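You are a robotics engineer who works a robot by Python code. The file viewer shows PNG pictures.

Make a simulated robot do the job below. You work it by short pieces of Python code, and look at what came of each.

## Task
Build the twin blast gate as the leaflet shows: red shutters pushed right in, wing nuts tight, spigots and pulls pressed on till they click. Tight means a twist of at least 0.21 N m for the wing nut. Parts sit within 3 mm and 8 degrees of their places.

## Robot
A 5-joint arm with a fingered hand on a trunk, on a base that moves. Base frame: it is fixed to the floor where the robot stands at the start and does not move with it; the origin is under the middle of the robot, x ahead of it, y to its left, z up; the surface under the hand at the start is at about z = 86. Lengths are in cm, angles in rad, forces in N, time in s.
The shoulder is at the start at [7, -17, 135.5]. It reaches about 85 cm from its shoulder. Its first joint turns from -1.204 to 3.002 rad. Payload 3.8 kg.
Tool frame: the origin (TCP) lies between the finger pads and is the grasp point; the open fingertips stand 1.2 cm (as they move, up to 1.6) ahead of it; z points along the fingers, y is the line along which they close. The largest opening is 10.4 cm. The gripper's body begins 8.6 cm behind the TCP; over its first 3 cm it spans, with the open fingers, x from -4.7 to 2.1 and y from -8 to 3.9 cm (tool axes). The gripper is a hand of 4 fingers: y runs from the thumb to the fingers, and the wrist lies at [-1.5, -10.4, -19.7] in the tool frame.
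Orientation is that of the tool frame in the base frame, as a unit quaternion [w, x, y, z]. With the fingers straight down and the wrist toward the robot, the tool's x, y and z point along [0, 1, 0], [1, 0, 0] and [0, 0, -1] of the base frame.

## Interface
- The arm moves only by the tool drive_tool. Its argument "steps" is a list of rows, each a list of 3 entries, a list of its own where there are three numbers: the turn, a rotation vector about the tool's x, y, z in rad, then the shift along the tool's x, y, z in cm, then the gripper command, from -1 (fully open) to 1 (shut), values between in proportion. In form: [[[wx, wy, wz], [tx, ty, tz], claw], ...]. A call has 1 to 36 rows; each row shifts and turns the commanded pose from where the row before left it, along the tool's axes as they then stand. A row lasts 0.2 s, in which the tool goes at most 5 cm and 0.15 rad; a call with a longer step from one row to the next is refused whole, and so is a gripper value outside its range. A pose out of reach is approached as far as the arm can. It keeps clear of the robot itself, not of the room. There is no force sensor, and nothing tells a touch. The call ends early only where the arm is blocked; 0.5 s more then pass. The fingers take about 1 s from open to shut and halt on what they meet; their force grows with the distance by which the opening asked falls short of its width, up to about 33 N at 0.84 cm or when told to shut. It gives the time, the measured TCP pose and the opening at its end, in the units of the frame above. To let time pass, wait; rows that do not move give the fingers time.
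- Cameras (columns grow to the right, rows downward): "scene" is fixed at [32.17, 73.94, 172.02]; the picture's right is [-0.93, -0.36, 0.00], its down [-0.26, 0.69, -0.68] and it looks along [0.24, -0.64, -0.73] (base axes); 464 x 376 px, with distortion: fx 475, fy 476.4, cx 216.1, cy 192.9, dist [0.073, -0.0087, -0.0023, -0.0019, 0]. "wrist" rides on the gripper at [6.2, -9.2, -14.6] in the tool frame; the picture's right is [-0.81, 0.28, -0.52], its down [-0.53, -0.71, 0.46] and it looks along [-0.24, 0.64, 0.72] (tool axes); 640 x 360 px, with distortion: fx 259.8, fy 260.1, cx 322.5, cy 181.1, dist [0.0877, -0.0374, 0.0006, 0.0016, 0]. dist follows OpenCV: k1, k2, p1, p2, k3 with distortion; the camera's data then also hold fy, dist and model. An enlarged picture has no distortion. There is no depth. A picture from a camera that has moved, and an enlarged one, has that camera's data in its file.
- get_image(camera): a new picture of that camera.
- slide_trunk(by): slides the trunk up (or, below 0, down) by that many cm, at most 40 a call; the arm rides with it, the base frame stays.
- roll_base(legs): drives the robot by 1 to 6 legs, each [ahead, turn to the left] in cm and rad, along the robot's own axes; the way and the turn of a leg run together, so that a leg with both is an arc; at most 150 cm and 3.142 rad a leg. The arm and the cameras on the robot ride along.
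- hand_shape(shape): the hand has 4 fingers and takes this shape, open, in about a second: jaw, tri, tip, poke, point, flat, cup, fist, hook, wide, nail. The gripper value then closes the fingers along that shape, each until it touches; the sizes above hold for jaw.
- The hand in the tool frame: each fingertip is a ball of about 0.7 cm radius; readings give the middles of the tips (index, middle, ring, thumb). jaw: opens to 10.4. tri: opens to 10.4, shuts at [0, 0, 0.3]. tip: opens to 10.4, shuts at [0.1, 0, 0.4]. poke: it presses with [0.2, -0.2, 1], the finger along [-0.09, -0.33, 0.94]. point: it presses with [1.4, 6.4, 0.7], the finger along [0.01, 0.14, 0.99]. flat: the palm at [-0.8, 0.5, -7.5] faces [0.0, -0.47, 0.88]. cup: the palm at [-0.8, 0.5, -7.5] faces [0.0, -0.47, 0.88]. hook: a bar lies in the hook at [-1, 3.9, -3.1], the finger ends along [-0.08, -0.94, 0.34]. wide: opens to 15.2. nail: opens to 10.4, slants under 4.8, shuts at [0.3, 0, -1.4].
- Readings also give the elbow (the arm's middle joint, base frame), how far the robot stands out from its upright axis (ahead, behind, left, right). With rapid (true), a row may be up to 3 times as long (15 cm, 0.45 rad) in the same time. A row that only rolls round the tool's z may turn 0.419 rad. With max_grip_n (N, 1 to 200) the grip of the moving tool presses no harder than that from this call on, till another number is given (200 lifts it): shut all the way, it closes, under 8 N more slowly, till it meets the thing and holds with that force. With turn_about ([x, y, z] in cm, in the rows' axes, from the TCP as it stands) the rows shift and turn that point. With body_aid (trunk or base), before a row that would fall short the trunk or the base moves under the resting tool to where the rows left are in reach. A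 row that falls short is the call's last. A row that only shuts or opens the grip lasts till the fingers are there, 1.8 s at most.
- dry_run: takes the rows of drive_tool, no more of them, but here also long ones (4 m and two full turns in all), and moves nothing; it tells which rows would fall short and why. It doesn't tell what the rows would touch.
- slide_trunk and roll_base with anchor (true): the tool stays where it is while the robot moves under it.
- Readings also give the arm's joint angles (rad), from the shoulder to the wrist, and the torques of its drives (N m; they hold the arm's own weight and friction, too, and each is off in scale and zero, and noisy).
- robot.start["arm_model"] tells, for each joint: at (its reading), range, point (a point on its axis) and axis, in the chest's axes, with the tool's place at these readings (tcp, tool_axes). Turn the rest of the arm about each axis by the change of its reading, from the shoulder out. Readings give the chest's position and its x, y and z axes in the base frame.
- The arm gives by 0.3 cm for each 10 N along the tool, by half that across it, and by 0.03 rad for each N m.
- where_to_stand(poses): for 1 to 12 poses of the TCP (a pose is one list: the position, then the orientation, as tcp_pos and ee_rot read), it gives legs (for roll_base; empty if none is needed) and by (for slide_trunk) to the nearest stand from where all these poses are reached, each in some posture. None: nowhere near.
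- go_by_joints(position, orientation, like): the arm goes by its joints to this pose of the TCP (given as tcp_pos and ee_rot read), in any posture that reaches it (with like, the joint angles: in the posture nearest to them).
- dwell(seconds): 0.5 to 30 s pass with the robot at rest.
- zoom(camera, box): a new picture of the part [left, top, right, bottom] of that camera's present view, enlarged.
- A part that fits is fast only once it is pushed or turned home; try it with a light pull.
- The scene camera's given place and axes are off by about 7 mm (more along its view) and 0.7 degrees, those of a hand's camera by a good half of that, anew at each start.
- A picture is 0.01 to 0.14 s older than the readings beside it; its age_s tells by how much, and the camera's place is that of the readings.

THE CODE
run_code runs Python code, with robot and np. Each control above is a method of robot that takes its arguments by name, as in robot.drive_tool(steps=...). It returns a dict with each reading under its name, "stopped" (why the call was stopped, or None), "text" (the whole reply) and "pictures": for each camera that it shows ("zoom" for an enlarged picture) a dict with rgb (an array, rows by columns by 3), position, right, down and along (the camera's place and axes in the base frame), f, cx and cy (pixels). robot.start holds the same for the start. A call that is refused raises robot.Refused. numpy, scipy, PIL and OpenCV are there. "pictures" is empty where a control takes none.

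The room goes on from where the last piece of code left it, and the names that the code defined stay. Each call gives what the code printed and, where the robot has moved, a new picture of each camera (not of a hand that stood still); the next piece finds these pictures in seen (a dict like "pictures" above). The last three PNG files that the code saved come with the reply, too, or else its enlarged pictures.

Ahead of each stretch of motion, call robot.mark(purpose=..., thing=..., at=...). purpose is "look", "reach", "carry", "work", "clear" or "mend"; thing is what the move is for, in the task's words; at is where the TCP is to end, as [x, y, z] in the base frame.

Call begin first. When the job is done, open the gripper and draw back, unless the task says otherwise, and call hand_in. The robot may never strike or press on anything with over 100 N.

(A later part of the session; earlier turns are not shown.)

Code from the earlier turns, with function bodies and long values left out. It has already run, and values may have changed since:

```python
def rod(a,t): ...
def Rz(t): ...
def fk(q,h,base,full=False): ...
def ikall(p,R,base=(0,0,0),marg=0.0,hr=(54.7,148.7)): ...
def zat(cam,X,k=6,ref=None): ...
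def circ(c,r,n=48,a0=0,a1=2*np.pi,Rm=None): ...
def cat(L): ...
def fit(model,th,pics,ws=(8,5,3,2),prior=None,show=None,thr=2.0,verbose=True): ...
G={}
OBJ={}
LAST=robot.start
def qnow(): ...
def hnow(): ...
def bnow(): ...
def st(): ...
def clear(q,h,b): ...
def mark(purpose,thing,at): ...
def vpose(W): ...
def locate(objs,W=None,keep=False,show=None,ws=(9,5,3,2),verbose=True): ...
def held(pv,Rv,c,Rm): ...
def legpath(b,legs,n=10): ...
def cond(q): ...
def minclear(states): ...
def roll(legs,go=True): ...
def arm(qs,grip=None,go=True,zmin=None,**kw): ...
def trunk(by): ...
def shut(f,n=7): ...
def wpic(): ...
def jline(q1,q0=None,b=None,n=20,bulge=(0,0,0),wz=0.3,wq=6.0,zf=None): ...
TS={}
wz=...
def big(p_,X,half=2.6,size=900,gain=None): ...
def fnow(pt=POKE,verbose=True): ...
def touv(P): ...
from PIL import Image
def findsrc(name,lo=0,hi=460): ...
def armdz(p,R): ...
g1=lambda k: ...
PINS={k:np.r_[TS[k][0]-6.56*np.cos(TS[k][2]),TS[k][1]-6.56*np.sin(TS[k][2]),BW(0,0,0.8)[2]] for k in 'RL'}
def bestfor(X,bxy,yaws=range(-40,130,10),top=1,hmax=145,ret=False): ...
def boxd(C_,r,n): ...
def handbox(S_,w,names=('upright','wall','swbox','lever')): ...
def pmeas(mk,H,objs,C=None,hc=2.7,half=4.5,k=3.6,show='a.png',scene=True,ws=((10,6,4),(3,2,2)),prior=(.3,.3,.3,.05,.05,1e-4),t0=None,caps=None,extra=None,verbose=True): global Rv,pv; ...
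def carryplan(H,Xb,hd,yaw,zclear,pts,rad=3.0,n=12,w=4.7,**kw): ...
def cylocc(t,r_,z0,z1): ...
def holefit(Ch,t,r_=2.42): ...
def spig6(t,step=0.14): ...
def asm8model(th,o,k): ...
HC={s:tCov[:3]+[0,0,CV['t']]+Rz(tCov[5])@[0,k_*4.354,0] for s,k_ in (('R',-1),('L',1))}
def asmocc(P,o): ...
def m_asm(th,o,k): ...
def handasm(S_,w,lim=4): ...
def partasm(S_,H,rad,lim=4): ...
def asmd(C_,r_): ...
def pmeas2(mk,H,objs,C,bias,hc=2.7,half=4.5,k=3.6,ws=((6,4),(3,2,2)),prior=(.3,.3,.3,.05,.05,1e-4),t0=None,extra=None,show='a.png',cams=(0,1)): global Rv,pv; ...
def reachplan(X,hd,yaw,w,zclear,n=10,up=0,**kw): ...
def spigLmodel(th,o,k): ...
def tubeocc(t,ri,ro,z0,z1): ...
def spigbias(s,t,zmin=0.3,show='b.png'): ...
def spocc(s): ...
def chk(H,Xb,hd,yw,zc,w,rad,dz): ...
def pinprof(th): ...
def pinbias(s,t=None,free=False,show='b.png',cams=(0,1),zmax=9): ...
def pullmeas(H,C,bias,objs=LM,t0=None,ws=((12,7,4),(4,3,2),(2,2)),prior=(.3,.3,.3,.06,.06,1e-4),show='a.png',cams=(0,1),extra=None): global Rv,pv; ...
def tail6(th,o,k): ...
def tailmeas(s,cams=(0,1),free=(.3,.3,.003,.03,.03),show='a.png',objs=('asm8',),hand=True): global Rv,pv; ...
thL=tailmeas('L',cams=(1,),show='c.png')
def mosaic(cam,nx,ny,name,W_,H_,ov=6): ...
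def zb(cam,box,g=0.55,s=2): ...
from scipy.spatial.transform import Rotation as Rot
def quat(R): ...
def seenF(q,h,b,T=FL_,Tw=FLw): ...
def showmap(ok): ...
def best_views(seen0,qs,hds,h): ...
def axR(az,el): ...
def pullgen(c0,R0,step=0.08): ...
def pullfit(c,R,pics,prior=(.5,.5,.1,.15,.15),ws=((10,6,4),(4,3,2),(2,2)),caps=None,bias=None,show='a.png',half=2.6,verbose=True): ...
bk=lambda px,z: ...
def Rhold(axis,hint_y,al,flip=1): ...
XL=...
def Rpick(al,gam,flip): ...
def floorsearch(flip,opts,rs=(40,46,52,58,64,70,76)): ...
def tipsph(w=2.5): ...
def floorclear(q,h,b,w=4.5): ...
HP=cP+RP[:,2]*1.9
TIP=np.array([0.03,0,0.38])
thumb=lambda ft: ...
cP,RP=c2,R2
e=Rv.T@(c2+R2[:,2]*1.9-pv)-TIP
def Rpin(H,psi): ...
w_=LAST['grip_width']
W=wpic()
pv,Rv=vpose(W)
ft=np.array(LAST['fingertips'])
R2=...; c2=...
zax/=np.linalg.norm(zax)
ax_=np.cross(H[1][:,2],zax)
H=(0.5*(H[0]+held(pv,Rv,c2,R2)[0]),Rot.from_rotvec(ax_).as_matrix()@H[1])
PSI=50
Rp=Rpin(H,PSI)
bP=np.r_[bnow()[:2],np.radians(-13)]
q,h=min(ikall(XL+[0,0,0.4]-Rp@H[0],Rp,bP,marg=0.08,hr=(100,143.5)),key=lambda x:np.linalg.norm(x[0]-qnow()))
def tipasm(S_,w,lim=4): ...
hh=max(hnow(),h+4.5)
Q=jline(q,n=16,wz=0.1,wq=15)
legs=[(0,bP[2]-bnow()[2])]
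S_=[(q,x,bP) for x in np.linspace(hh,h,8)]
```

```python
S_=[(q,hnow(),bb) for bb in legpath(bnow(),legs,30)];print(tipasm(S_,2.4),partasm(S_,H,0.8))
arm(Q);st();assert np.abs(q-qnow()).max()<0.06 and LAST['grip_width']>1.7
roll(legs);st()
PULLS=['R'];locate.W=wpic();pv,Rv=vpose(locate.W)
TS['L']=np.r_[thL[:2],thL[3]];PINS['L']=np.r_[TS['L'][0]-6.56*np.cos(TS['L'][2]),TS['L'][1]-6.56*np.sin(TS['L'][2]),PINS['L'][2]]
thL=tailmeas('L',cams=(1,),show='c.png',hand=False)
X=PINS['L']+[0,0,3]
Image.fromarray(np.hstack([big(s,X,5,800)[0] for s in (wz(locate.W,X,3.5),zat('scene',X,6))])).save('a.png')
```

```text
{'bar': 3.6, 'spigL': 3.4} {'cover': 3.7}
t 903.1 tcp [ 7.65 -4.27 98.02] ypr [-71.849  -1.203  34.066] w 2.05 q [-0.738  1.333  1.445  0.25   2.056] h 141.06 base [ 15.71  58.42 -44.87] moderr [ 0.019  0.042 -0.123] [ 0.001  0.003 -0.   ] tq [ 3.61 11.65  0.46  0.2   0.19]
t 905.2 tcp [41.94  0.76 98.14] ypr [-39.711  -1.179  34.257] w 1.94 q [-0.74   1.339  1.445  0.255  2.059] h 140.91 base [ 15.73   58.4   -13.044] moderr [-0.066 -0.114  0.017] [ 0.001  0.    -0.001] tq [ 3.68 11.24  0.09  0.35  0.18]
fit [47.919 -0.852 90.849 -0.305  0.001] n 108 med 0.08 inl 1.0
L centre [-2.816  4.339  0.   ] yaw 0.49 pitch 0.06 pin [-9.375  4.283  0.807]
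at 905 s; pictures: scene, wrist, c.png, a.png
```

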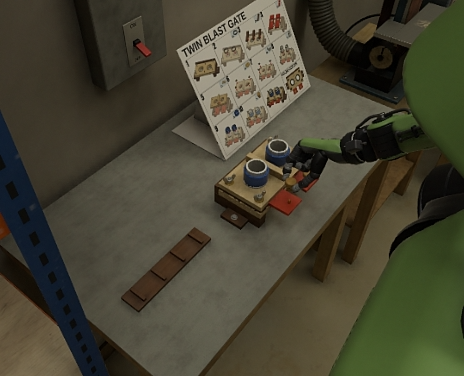

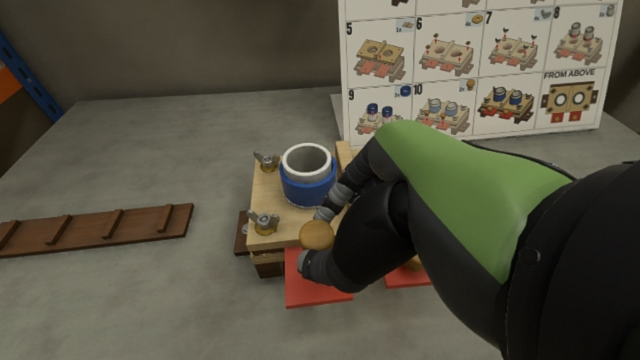

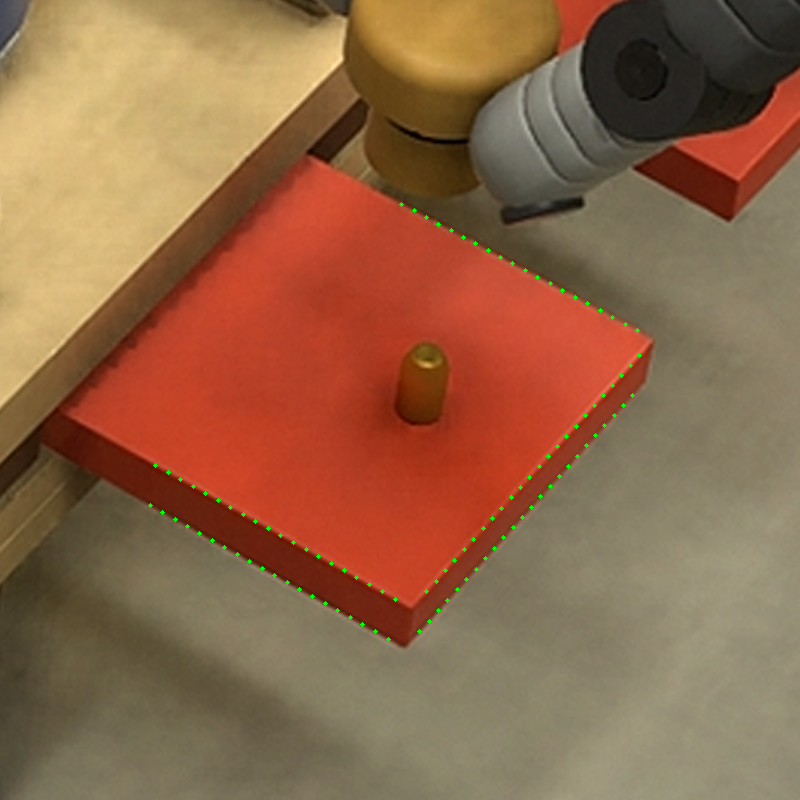

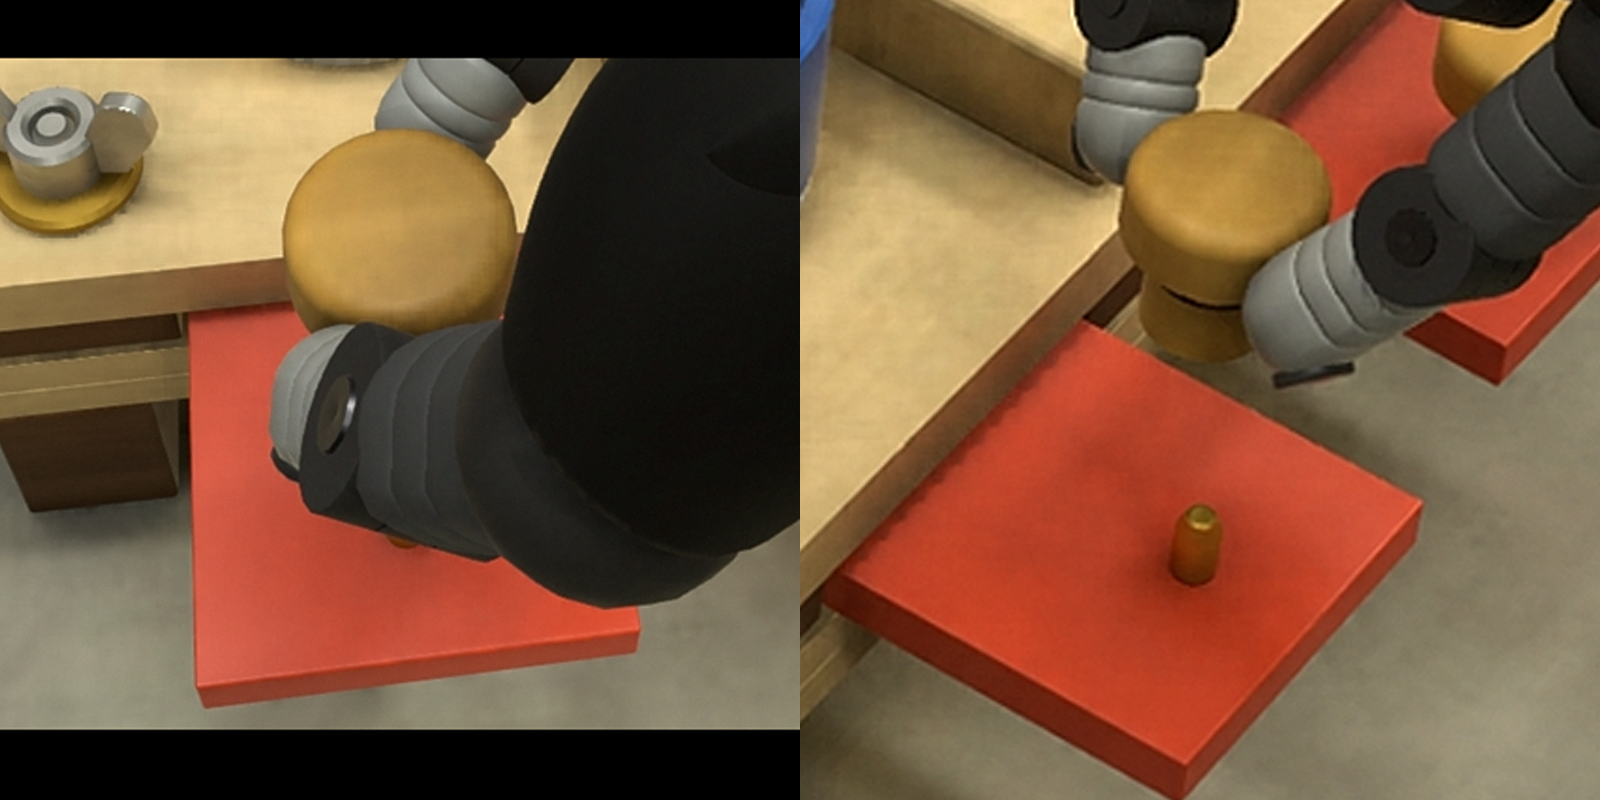

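```python
TS['L']=np.r_[thL[:2],thL[3]];PINS['L']=np.r_[TS['L'][0]-6.56*np.cos(TS['L'][2]),TS['L'][1]-6.56*np.sin(TS['L'][2]),PINS['L'][2]]
def tcaps(pv,Rv):
    ft=np.array(LAST['fingertips']);C_=[(ft[0],ft[0]+[0.2,0.8,-1.6],0.82),(ft[0]+[0.2,0.8,-1.6],[0.6,ft[0][1]+2.4,-3.6],1.05),(ft[3],ft[3]+[0,-0.7,-2.0],0.88),(ft[3]+[0,-0.7,-2.0],[0,-2.8,-5],1.08)]
    return [(pv+Rv@np.array(a,float),pv+Rv@np.array(b,float),r) for a,b,r in C_]
def tipmeas(H,bs,prior=(.3,.3,.3,.08,.08),objs=('tailL',),ws=((14,8,5),(4,3,2),(2,2))):
    global pv,Rv
    pv,Rv=locate(list(objs),verbose=False,show='c.png');W=locate.W;A=Rz(G['ba']);c=pv+Rv@H[0];R=Rv@H[1];X=c+R[:,2]*1.2;cp=tcaps(pv,Rv)
    c,R=pullfit(c,R,[wz(W,X,5.5),zat('scene',X,6)],prior=prior,ws=ws,caps=[cp[2:],cp],bias=[np.zeros(3),A@np.r_[bs,0]],half=3.0)
    Hn=held(pv,Rv,c,R);ft=np.array(LAST['fingertips'])
    print('off',(A.T@(c-PINS['L'])).round(3),'lean',np.degrees((A.T@R[:,2])[:2]).round(1),'H',Hn[0].round(2),Hn[1][:,2].round(3),'tips',((pv+ft@Rv.T-c)@R)[[0,3]].round(2).tolist(),[int(o[2].sum()) for o in fit.obs]);return c,R,Hn
pv,Rv=locate(['tailL'],verbose=True)
BS=pinbias('L',None,cams=(1,))[0]
c,R2,H=tipmeas(H,BS)
c,R2,H=tipmeas(H,BS)
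```

```text
vis [42.014  0.626 98.074] [-39.739  -1.194  34.347] adj [-0.382 -0.217  0.289 -0.021 -0.116 -0.019] n [('tailL', 35)] med 0.42 inl 1.00
fit [0.007 0.01 ] n 97 med 0.09 inl 1.0
bias [array([0.003, 0.012])]
fit [42.082  0.813 95.814  0.    -0.   ] n 161 med 0.19 inl 0.98
base [42.08  0.81 95.81] head [42.02  0.8  97.71] az -168.0 el 88.2
off [ 0.493 -0.162  4.165] lean [-1.6 -0.9] H [-1.12 -0.12  1.97] [ 0.543  0.002 -0.839] tips [[-1.84, -0.12, 1.9], [1.73, -0.03, 1.95]] [58, 103]
fit [42.098  0.805 95.801  0.    -0.   ] n 159 med 0.18 inl 0.99
base [42.1  0.8 95.8] head [42.03  0.8  97.7 ] az -173.2 el 88.0
off [ 0.511 -0.165  4.152] lean [-1.8 -0.8] H [-1.12 -0.1   1.98] [ 0.543 -0.003 -0.84 ] tips [[-1.83, -0.12, 1.91], [1.74, -0.03, 1.97]] [57, 102]
at 905 s; pictures: b.png, c.png, a.png
```

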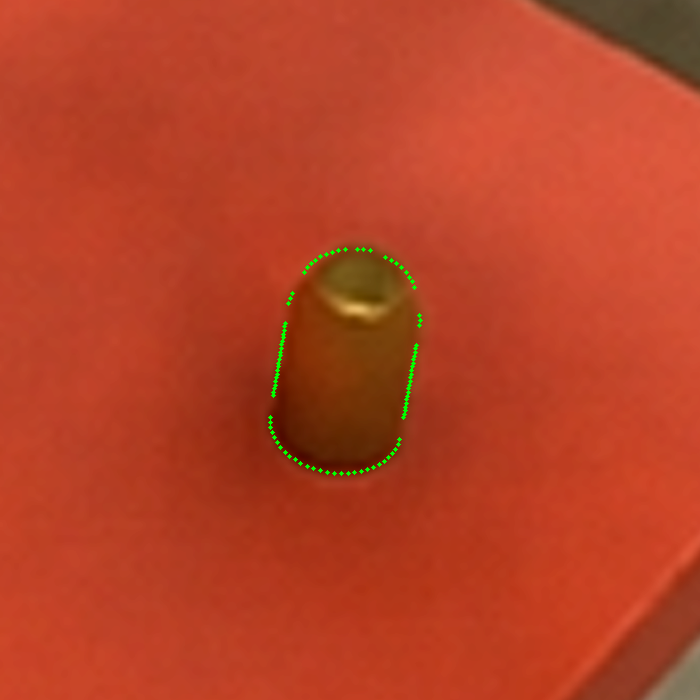

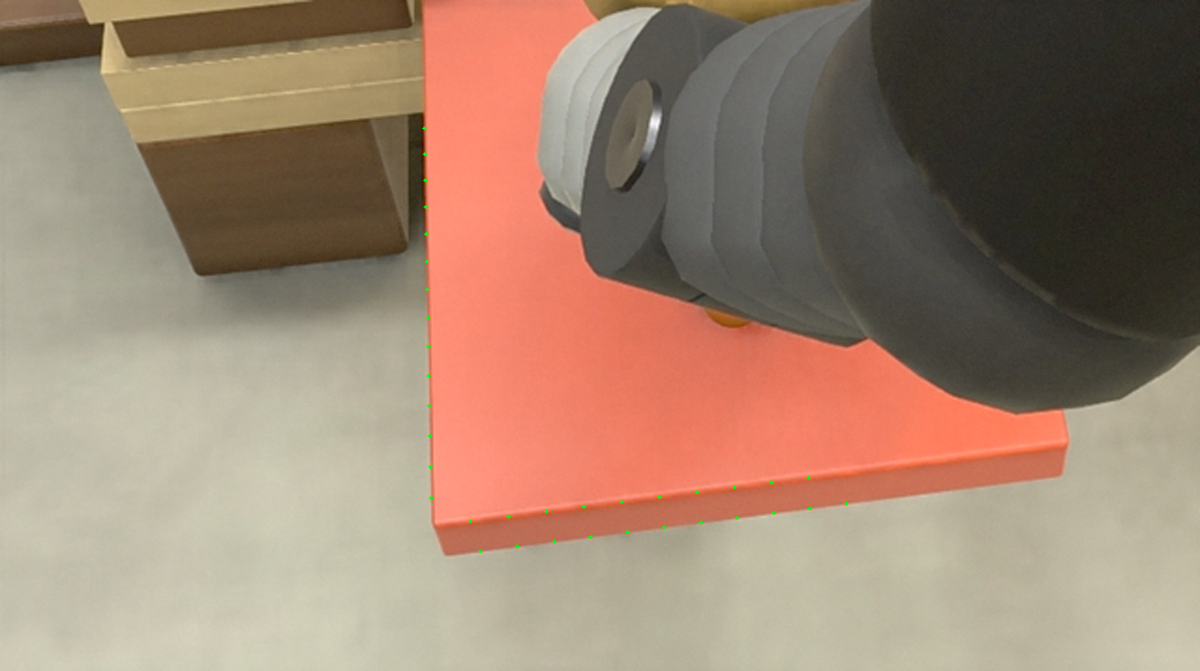

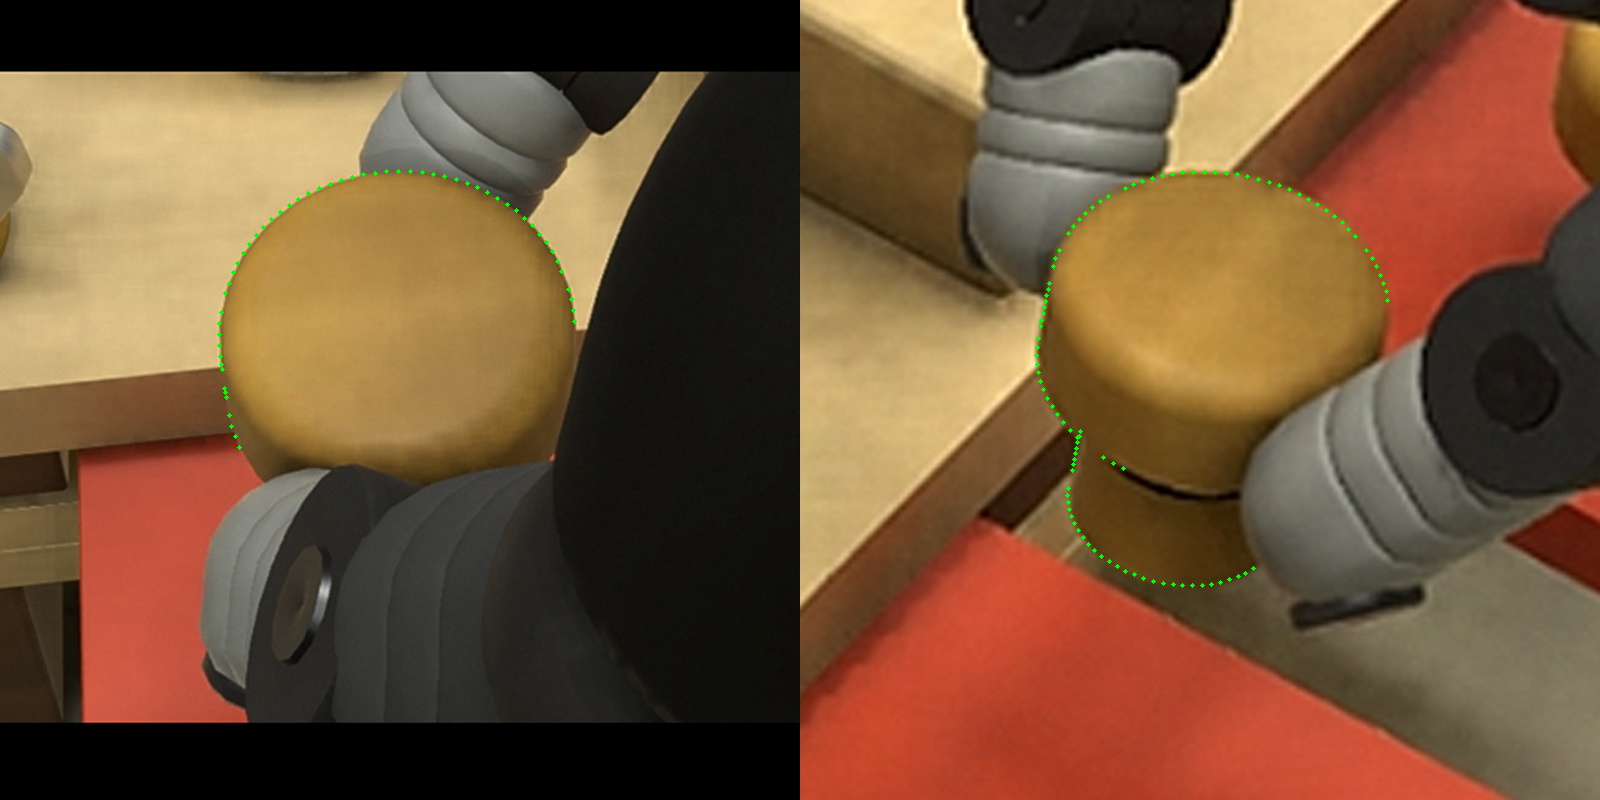

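```python
def tailD(th,o,k):
    P,T=tail6(np.r_[TS['L'][:2],G['bz'],TS['L'][2],0],o,k);return P,T
OBJ['tailD']=(tailD,['bx','by','bz'])
def upright(Rv,H):
    zz=Rv@H[1][:,2];ax=np.cross(zz,[0,0,1]);return rod(ax/(np.linalg.norm(ax)+1e-12),np.arcsin(np.linalg.norm(ax)))@Rv
Rp=upright(Rv,H);p=PINS['L']+[0,0,1.4]-Rp@H[0];q,dza,dz=armdz(p,Rp);print(q-qnow(),dza,dz)
arm(q,nmin=3);trunk(dz);st()
c,R2,H=tipmeas(H,BS,objs=('tailD',))
c,R2,H=tipmeas(H,BS,objs=('tailD',))
```

```text
[-0.029  0.025  0.024 -0.032  0.017] -0.3119364782792644 -2.438066475493983
t 907.1 tcp [41.55  1.13 95.37] ypr [-39.746   0.203  32.927] w 1.94 q [-0.768  1.361  1.466  0.225  2.075] h 138.51 base [ 15.7    58.55  -13.073] moderr [ 0.028 -0.174  0.013] [0.002 0.001 0.001] tq [ 3.76 10.94 -0.02  0.25  0.15]
fit [41.748  1.133 93.151  0.001 -0.001] n 123 med 0.49 inl 0.74
base [41.75  1.13 93.15] head [41.34  1.27 95.  ] az 161.6 el 76.8
off [0.076 0.039 1.502] lean [-13.    0.1] H [-0.94  0.2   1.91] [ 0.46  -0.214 -0.862] tips [[-1.87, -0.13, 1.37], [1.61, -0.09, 2.2]] [59, 64]
fit [41.748  1.131 93.168 -0.003  0.002] n 120 med 0.54 inl 0.77
base [41.75  1.13 93.17] head [41.33  1.27 95.02] az 161.7 el 76.5
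off [0.078 0.037 1.519] lean [-13.3   0.1] H [-0.93  0.2   1.89] [ 0.458 -0.219 -0.862] tips [[-1.87, -0.14, 1.35], [1.6, -0.09, 2.19]] [59, 61]
at 907 s; pictures: scene, wrist, c.png, a.png
```

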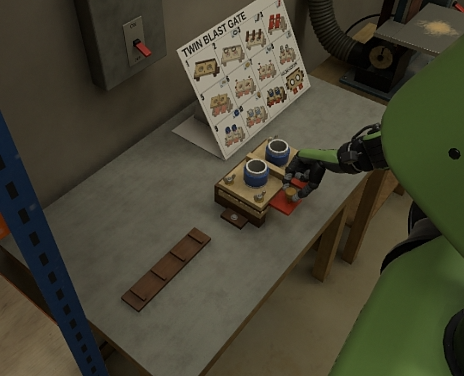

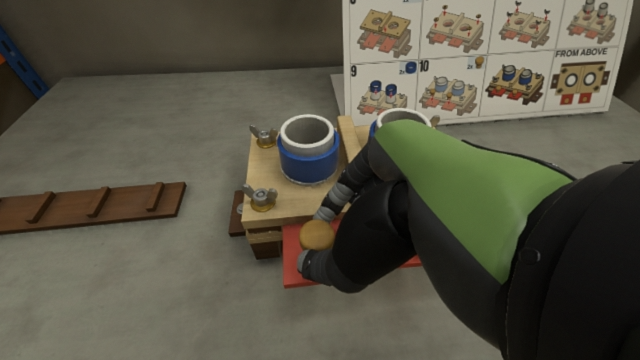

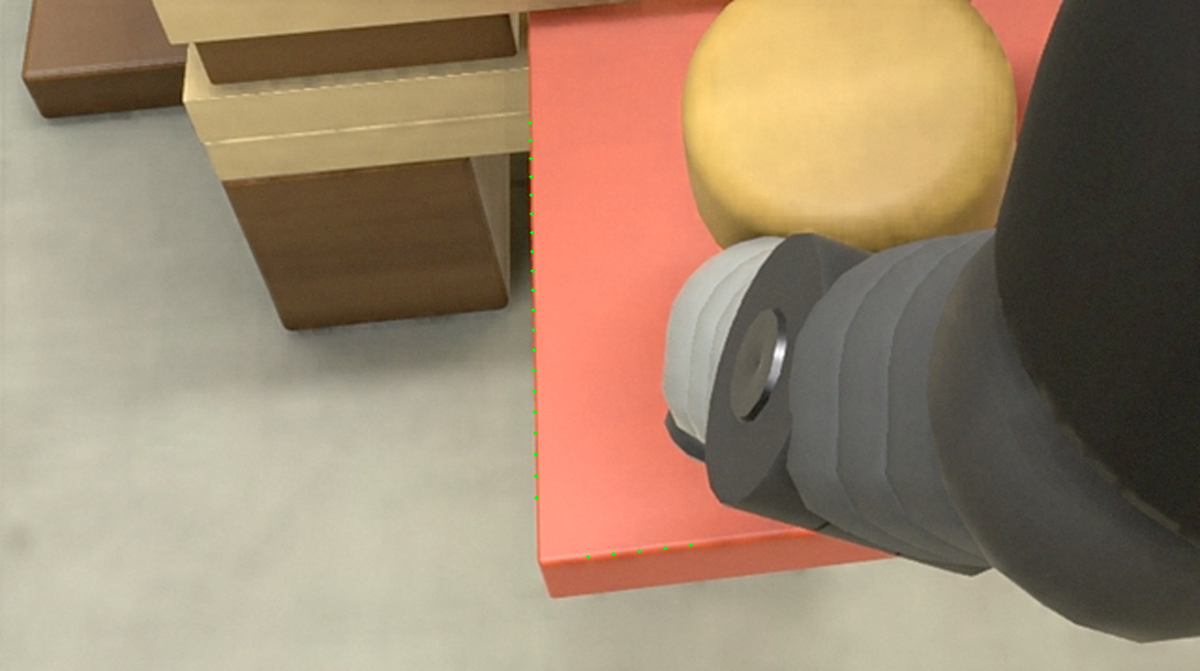

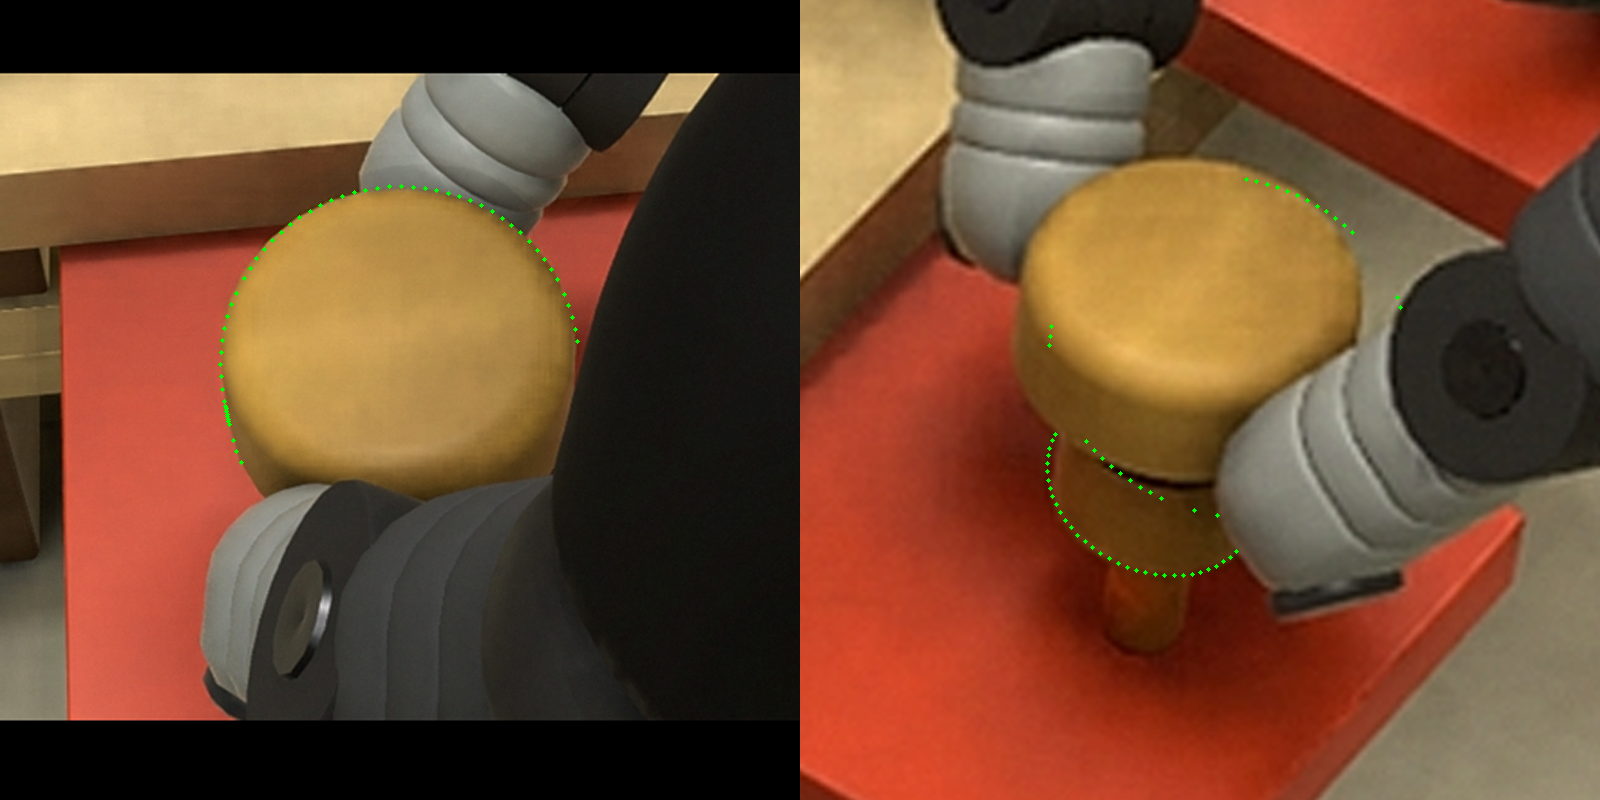

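```python
SB=Rz(G['ba'])@np.array([0.125,-0.075,0])
def asm8s(th,o,k):
    P,T=asm8model(th,o,k);return P+SB,T
OBJ['asm8s']=(asm8s,['bx','by','bz'])
def rimL(th,o,k):
    P,T=cat([circ(HC['L']+SB+[0,0,4.5],1.95+0.07,50)]);return P,T
OBJ['rimL']=(rimL,['bx','by','bz'])
W=wpic()
for i in range(6): G['st%s_%d'%(W['stop'],i)]=0.0
H=(np.array([-1.12,-0.11,1.975]),axR(0,0)@np.eye(3));z_=np.array([0.543,0,-0.84]);z_/=np.linalg.norm(z_);H=(H[0],np.c_[[0,-1,0],np.cross(z_,[0,-1,0]),z_])
pv,Rv=locate(['asm8s','tailD'],show='b.png',ws=(14,9,5,3,2))
print((Rz(G['ba']).T@(pv+Rv@H[0]-PINS['L'])).round(3))
c,R2,H2=tipmeas(H,BS,objs=('asm8s','tailD'),prior=(.3,.3,.3,.03,.03))
```

```text
vis [41.689  0.977 95.347] [-39.636   0.113  32.949] adj [-0.317  0.273  1.047  0.097 -0.193  0.022] n [('asm8s', 73), ('tailD', 31)] med 0.26 inl 1.00
[0.012 0.039 1.433]
fit [41.668  1.149 93.132  0.     0.   ] n 170 med 0.21 inl 0.96
base [41.67  1.15 93.13] head [41.65  1.16 95.03] az 142.1 el 89.4
off [-0.004  0.029  1.483] lean [-0.6  0.2] H [-1.1  -0.12  1.92] [ 0.544 -0.013 -0.839] tips [[-1.87, -0.13, 1.82], [1.7, -0.05, 1.93]] [60, 110]
at 907 s; pictures: b.png, c.png, a.png
```

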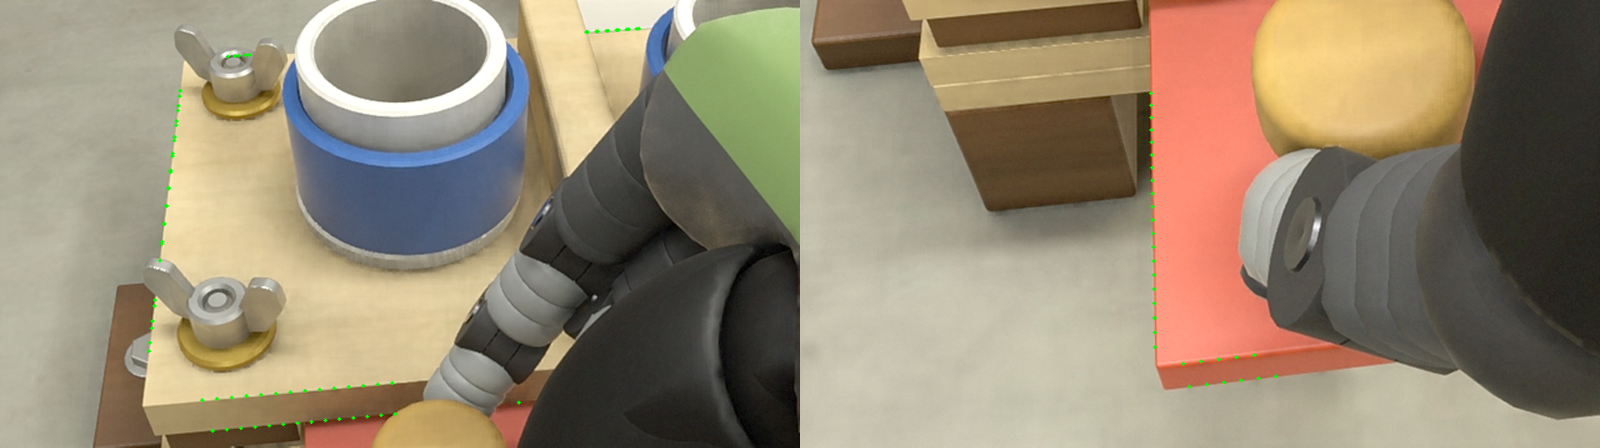

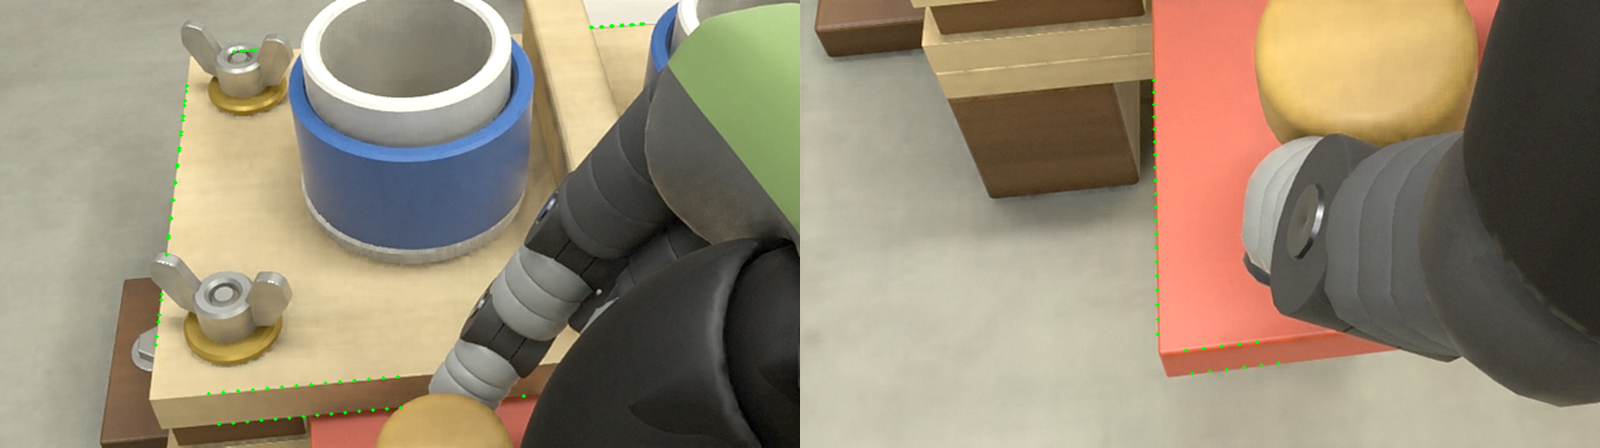

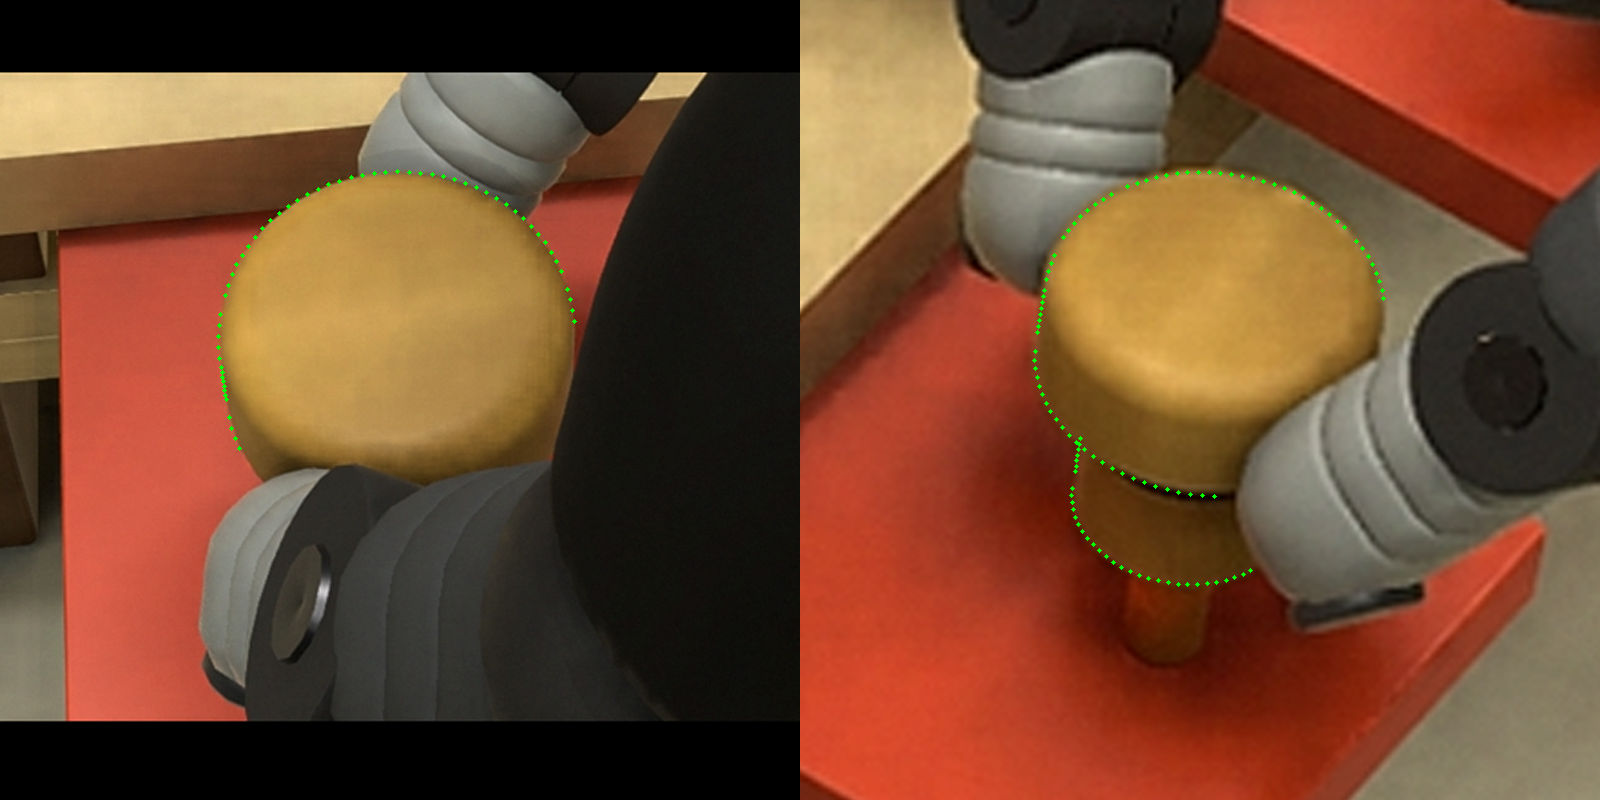

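```python
H=H2
trunk(-0.92);st();fnow(TIP)
pv,Rv=locate(['asm8s','tailD'],ws=(14,9,5,3,2))
c,R2,H2=tipmeas(H,BS,objs=('asm8s','tailD'),prior=(.3,.3,.3,.04,.04))
```

```text
t 907.9 tcp [41.6   1.14 94.44] ypr [-39.746   0.203  32.927] w 1.94 q [-0.768  1.363  1.464  0.227  2.077] h 137.51 base [ 15.67   58.38  -13.079] moderr [0.096 0.084 0.03 ] [0.002 0.001 0.001] tq [ 3.15 11.11  0.29  0.23  0.16]
F [ 0.1  0.3 -1.1] |F| 1.2 dir 69 resid [-0.05  0.16  0.02 -0.   -0.01]
vis [41.628  0.897 94.442] [-39.728   0.157  33.013] adj [-1.191 -0.28   0.761  0.067 -0.136  0.008] n [('asm8s', 72), ('tailD', 30)] med 0.24 inl 1.00
fit [41.631  1.115 92.159 -0.    -0.001] n 164 med 0.25 inl 0.99
base [41.63  1.11 92.16] head [41.64  1.07 94.06] az -80.4 el 88.6
off [-0.029 -0.015  0.511] lean [ 0.7 -1.3] H [-1.1  -0.13  2.01] [ 0.531  0.016 -0.847] tips [[-1.83, -0.11, 1.95], [1.74, -0.04, 1.95]] [60, 104]
at 908 s; pictures: scene, wrist, c.png, a.png
```

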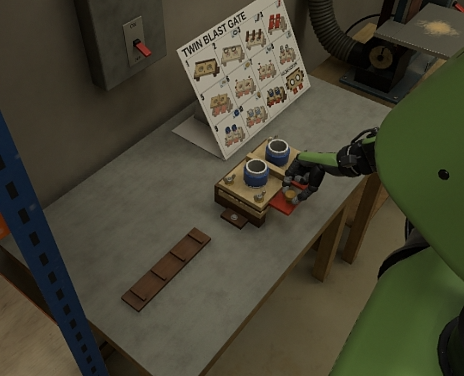

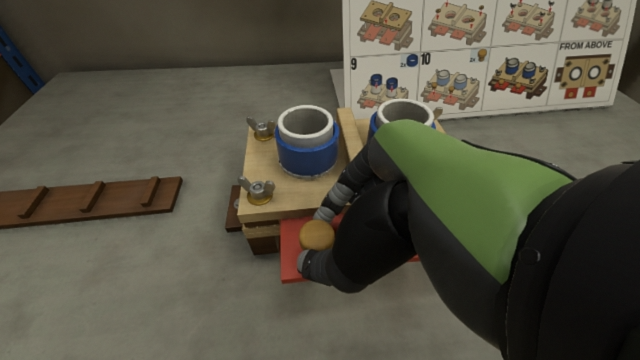

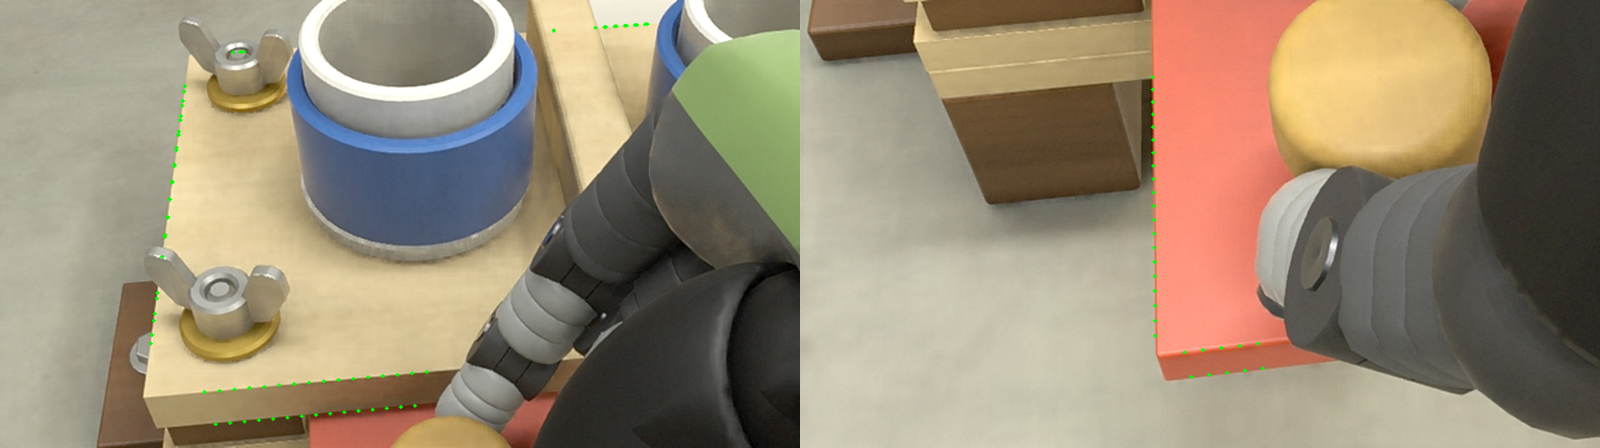

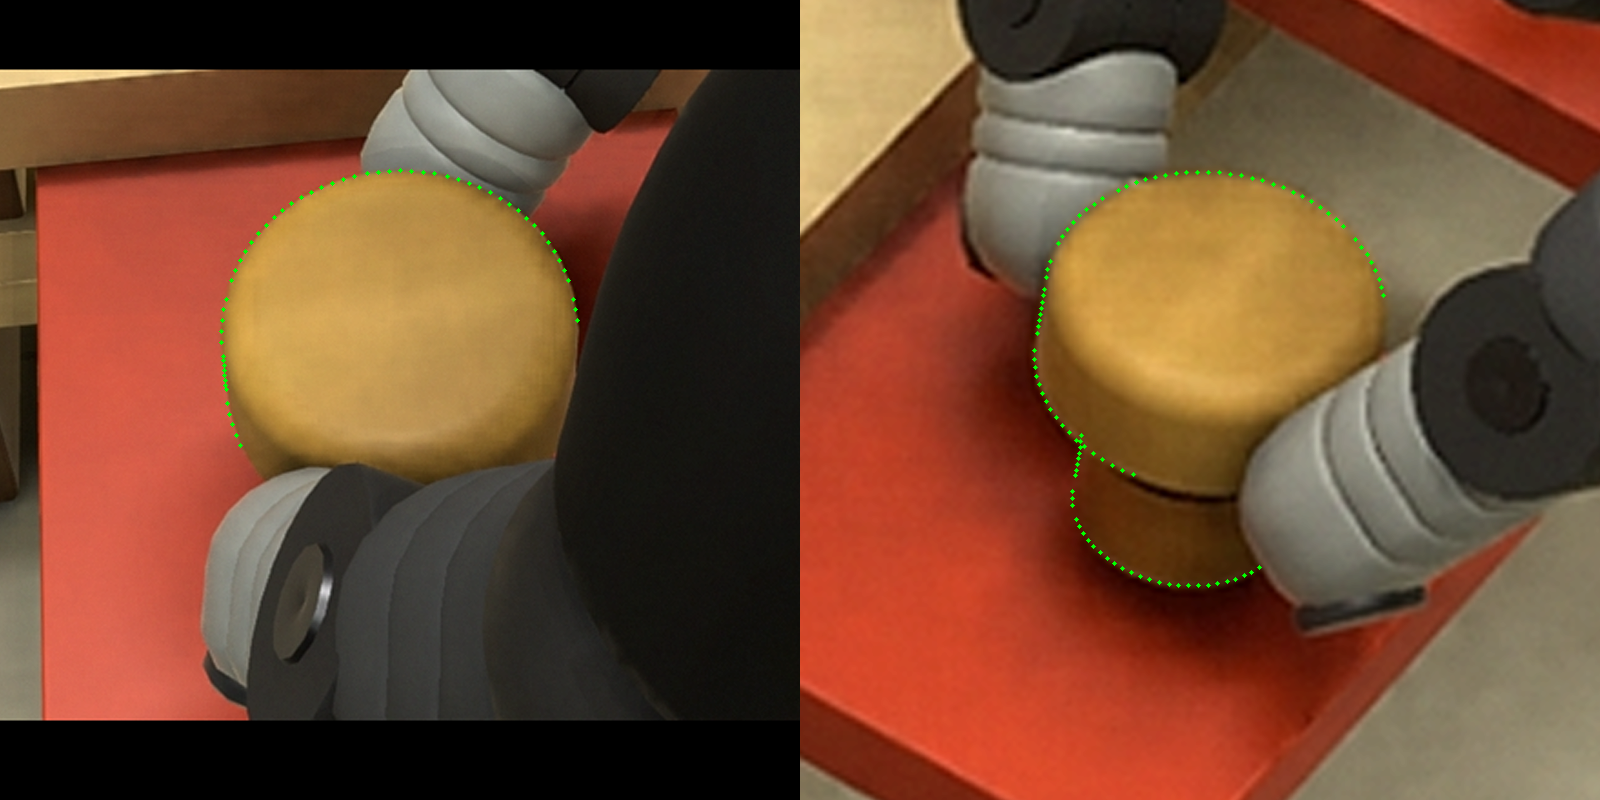

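```python
st()
for n in ['trunk','tipmeas','shut','nudge','moveto','arm','gcmd','tailmeas','pullmeas','tipasm']:
    try:
        print(findsrc(n,0,700)[1])
    except Exception as e:
        print(n,e)
```

```text
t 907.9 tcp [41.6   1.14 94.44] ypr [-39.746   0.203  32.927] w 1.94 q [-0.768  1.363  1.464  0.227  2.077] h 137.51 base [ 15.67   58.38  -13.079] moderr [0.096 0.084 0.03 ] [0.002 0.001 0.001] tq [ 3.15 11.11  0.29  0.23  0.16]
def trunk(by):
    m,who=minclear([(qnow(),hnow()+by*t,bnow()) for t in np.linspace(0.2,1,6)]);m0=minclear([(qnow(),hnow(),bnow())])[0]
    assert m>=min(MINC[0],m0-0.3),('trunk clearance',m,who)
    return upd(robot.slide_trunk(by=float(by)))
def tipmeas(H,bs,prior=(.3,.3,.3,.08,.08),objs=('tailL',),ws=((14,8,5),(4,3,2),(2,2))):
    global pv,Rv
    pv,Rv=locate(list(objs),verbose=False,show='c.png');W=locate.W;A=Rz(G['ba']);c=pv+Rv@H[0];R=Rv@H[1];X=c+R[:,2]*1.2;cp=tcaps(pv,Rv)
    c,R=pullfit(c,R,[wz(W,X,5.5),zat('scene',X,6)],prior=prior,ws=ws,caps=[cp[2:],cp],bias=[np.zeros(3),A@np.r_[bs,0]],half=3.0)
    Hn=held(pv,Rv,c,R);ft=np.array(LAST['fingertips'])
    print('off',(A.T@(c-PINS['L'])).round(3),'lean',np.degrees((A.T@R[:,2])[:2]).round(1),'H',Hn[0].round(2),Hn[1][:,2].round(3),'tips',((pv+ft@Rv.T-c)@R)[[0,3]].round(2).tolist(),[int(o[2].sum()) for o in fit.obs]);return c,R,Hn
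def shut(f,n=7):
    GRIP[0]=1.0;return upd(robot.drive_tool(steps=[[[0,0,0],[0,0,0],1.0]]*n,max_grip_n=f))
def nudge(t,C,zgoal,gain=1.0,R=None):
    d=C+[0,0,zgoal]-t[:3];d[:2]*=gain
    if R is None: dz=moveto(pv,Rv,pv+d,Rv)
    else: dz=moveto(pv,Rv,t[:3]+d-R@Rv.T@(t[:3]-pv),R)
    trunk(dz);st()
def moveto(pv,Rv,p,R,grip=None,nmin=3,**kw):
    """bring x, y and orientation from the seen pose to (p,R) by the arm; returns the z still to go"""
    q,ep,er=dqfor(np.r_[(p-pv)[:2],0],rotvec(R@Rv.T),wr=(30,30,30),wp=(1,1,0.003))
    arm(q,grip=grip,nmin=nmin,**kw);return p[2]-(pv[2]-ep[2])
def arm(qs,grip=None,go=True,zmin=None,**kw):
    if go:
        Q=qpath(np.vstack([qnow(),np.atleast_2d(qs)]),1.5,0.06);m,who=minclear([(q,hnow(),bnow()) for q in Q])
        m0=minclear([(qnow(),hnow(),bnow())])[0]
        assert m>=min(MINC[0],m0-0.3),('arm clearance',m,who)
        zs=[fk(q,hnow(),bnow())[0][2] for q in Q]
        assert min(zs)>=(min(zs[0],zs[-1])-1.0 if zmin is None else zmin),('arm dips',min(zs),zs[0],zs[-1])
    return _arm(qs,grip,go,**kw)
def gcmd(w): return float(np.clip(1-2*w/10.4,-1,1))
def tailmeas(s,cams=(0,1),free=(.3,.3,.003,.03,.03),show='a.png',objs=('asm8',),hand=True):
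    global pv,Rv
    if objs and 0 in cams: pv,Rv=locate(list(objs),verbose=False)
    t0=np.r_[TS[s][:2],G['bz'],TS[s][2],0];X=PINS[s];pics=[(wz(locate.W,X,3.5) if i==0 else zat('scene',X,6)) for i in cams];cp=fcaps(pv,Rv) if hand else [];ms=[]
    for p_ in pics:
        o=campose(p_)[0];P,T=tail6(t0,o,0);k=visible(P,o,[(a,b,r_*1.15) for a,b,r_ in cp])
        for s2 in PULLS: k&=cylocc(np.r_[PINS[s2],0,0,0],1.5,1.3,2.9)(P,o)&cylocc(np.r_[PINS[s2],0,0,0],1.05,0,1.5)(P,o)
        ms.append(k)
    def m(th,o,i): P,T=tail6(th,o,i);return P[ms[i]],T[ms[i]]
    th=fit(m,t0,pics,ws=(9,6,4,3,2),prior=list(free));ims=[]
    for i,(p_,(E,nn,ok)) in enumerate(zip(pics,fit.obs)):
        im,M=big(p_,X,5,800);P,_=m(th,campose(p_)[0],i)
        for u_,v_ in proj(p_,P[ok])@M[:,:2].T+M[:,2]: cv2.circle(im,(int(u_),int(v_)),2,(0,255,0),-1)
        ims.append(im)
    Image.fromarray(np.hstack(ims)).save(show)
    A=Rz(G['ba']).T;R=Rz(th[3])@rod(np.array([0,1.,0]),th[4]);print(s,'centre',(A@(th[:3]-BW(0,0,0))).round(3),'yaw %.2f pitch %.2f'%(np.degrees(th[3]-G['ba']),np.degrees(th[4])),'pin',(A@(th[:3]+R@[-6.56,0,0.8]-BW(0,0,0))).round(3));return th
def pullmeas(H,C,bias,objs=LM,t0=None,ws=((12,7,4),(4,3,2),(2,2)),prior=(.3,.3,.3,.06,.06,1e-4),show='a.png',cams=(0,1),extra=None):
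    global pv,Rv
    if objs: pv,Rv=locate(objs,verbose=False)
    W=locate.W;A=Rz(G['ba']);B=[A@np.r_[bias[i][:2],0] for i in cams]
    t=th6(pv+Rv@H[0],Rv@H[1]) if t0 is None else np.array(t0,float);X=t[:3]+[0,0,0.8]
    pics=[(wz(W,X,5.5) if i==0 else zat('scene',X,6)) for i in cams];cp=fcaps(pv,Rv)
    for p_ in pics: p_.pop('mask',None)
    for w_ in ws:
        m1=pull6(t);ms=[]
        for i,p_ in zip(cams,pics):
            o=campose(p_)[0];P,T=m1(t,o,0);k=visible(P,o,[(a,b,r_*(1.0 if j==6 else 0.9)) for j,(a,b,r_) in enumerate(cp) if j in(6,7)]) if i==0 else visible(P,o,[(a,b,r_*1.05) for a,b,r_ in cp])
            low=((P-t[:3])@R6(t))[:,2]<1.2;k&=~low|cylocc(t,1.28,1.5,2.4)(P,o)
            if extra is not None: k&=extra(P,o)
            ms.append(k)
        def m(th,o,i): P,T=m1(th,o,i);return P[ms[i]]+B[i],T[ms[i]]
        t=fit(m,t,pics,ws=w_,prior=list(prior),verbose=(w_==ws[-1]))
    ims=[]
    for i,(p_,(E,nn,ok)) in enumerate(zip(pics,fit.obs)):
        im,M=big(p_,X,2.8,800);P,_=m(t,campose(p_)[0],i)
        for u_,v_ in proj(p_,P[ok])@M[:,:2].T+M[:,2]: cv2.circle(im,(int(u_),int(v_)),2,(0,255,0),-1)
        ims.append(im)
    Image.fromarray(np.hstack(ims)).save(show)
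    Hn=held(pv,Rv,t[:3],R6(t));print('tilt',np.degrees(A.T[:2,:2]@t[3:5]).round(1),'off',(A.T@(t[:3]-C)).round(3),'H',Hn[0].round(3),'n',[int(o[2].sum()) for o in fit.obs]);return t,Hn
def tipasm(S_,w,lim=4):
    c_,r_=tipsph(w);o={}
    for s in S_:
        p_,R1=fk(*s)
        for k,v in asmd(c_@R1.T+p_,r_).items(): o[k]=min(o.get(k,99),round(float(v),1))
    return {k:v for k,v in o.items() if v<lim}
at 908 s; pictures: none, as the robot has not moved
```

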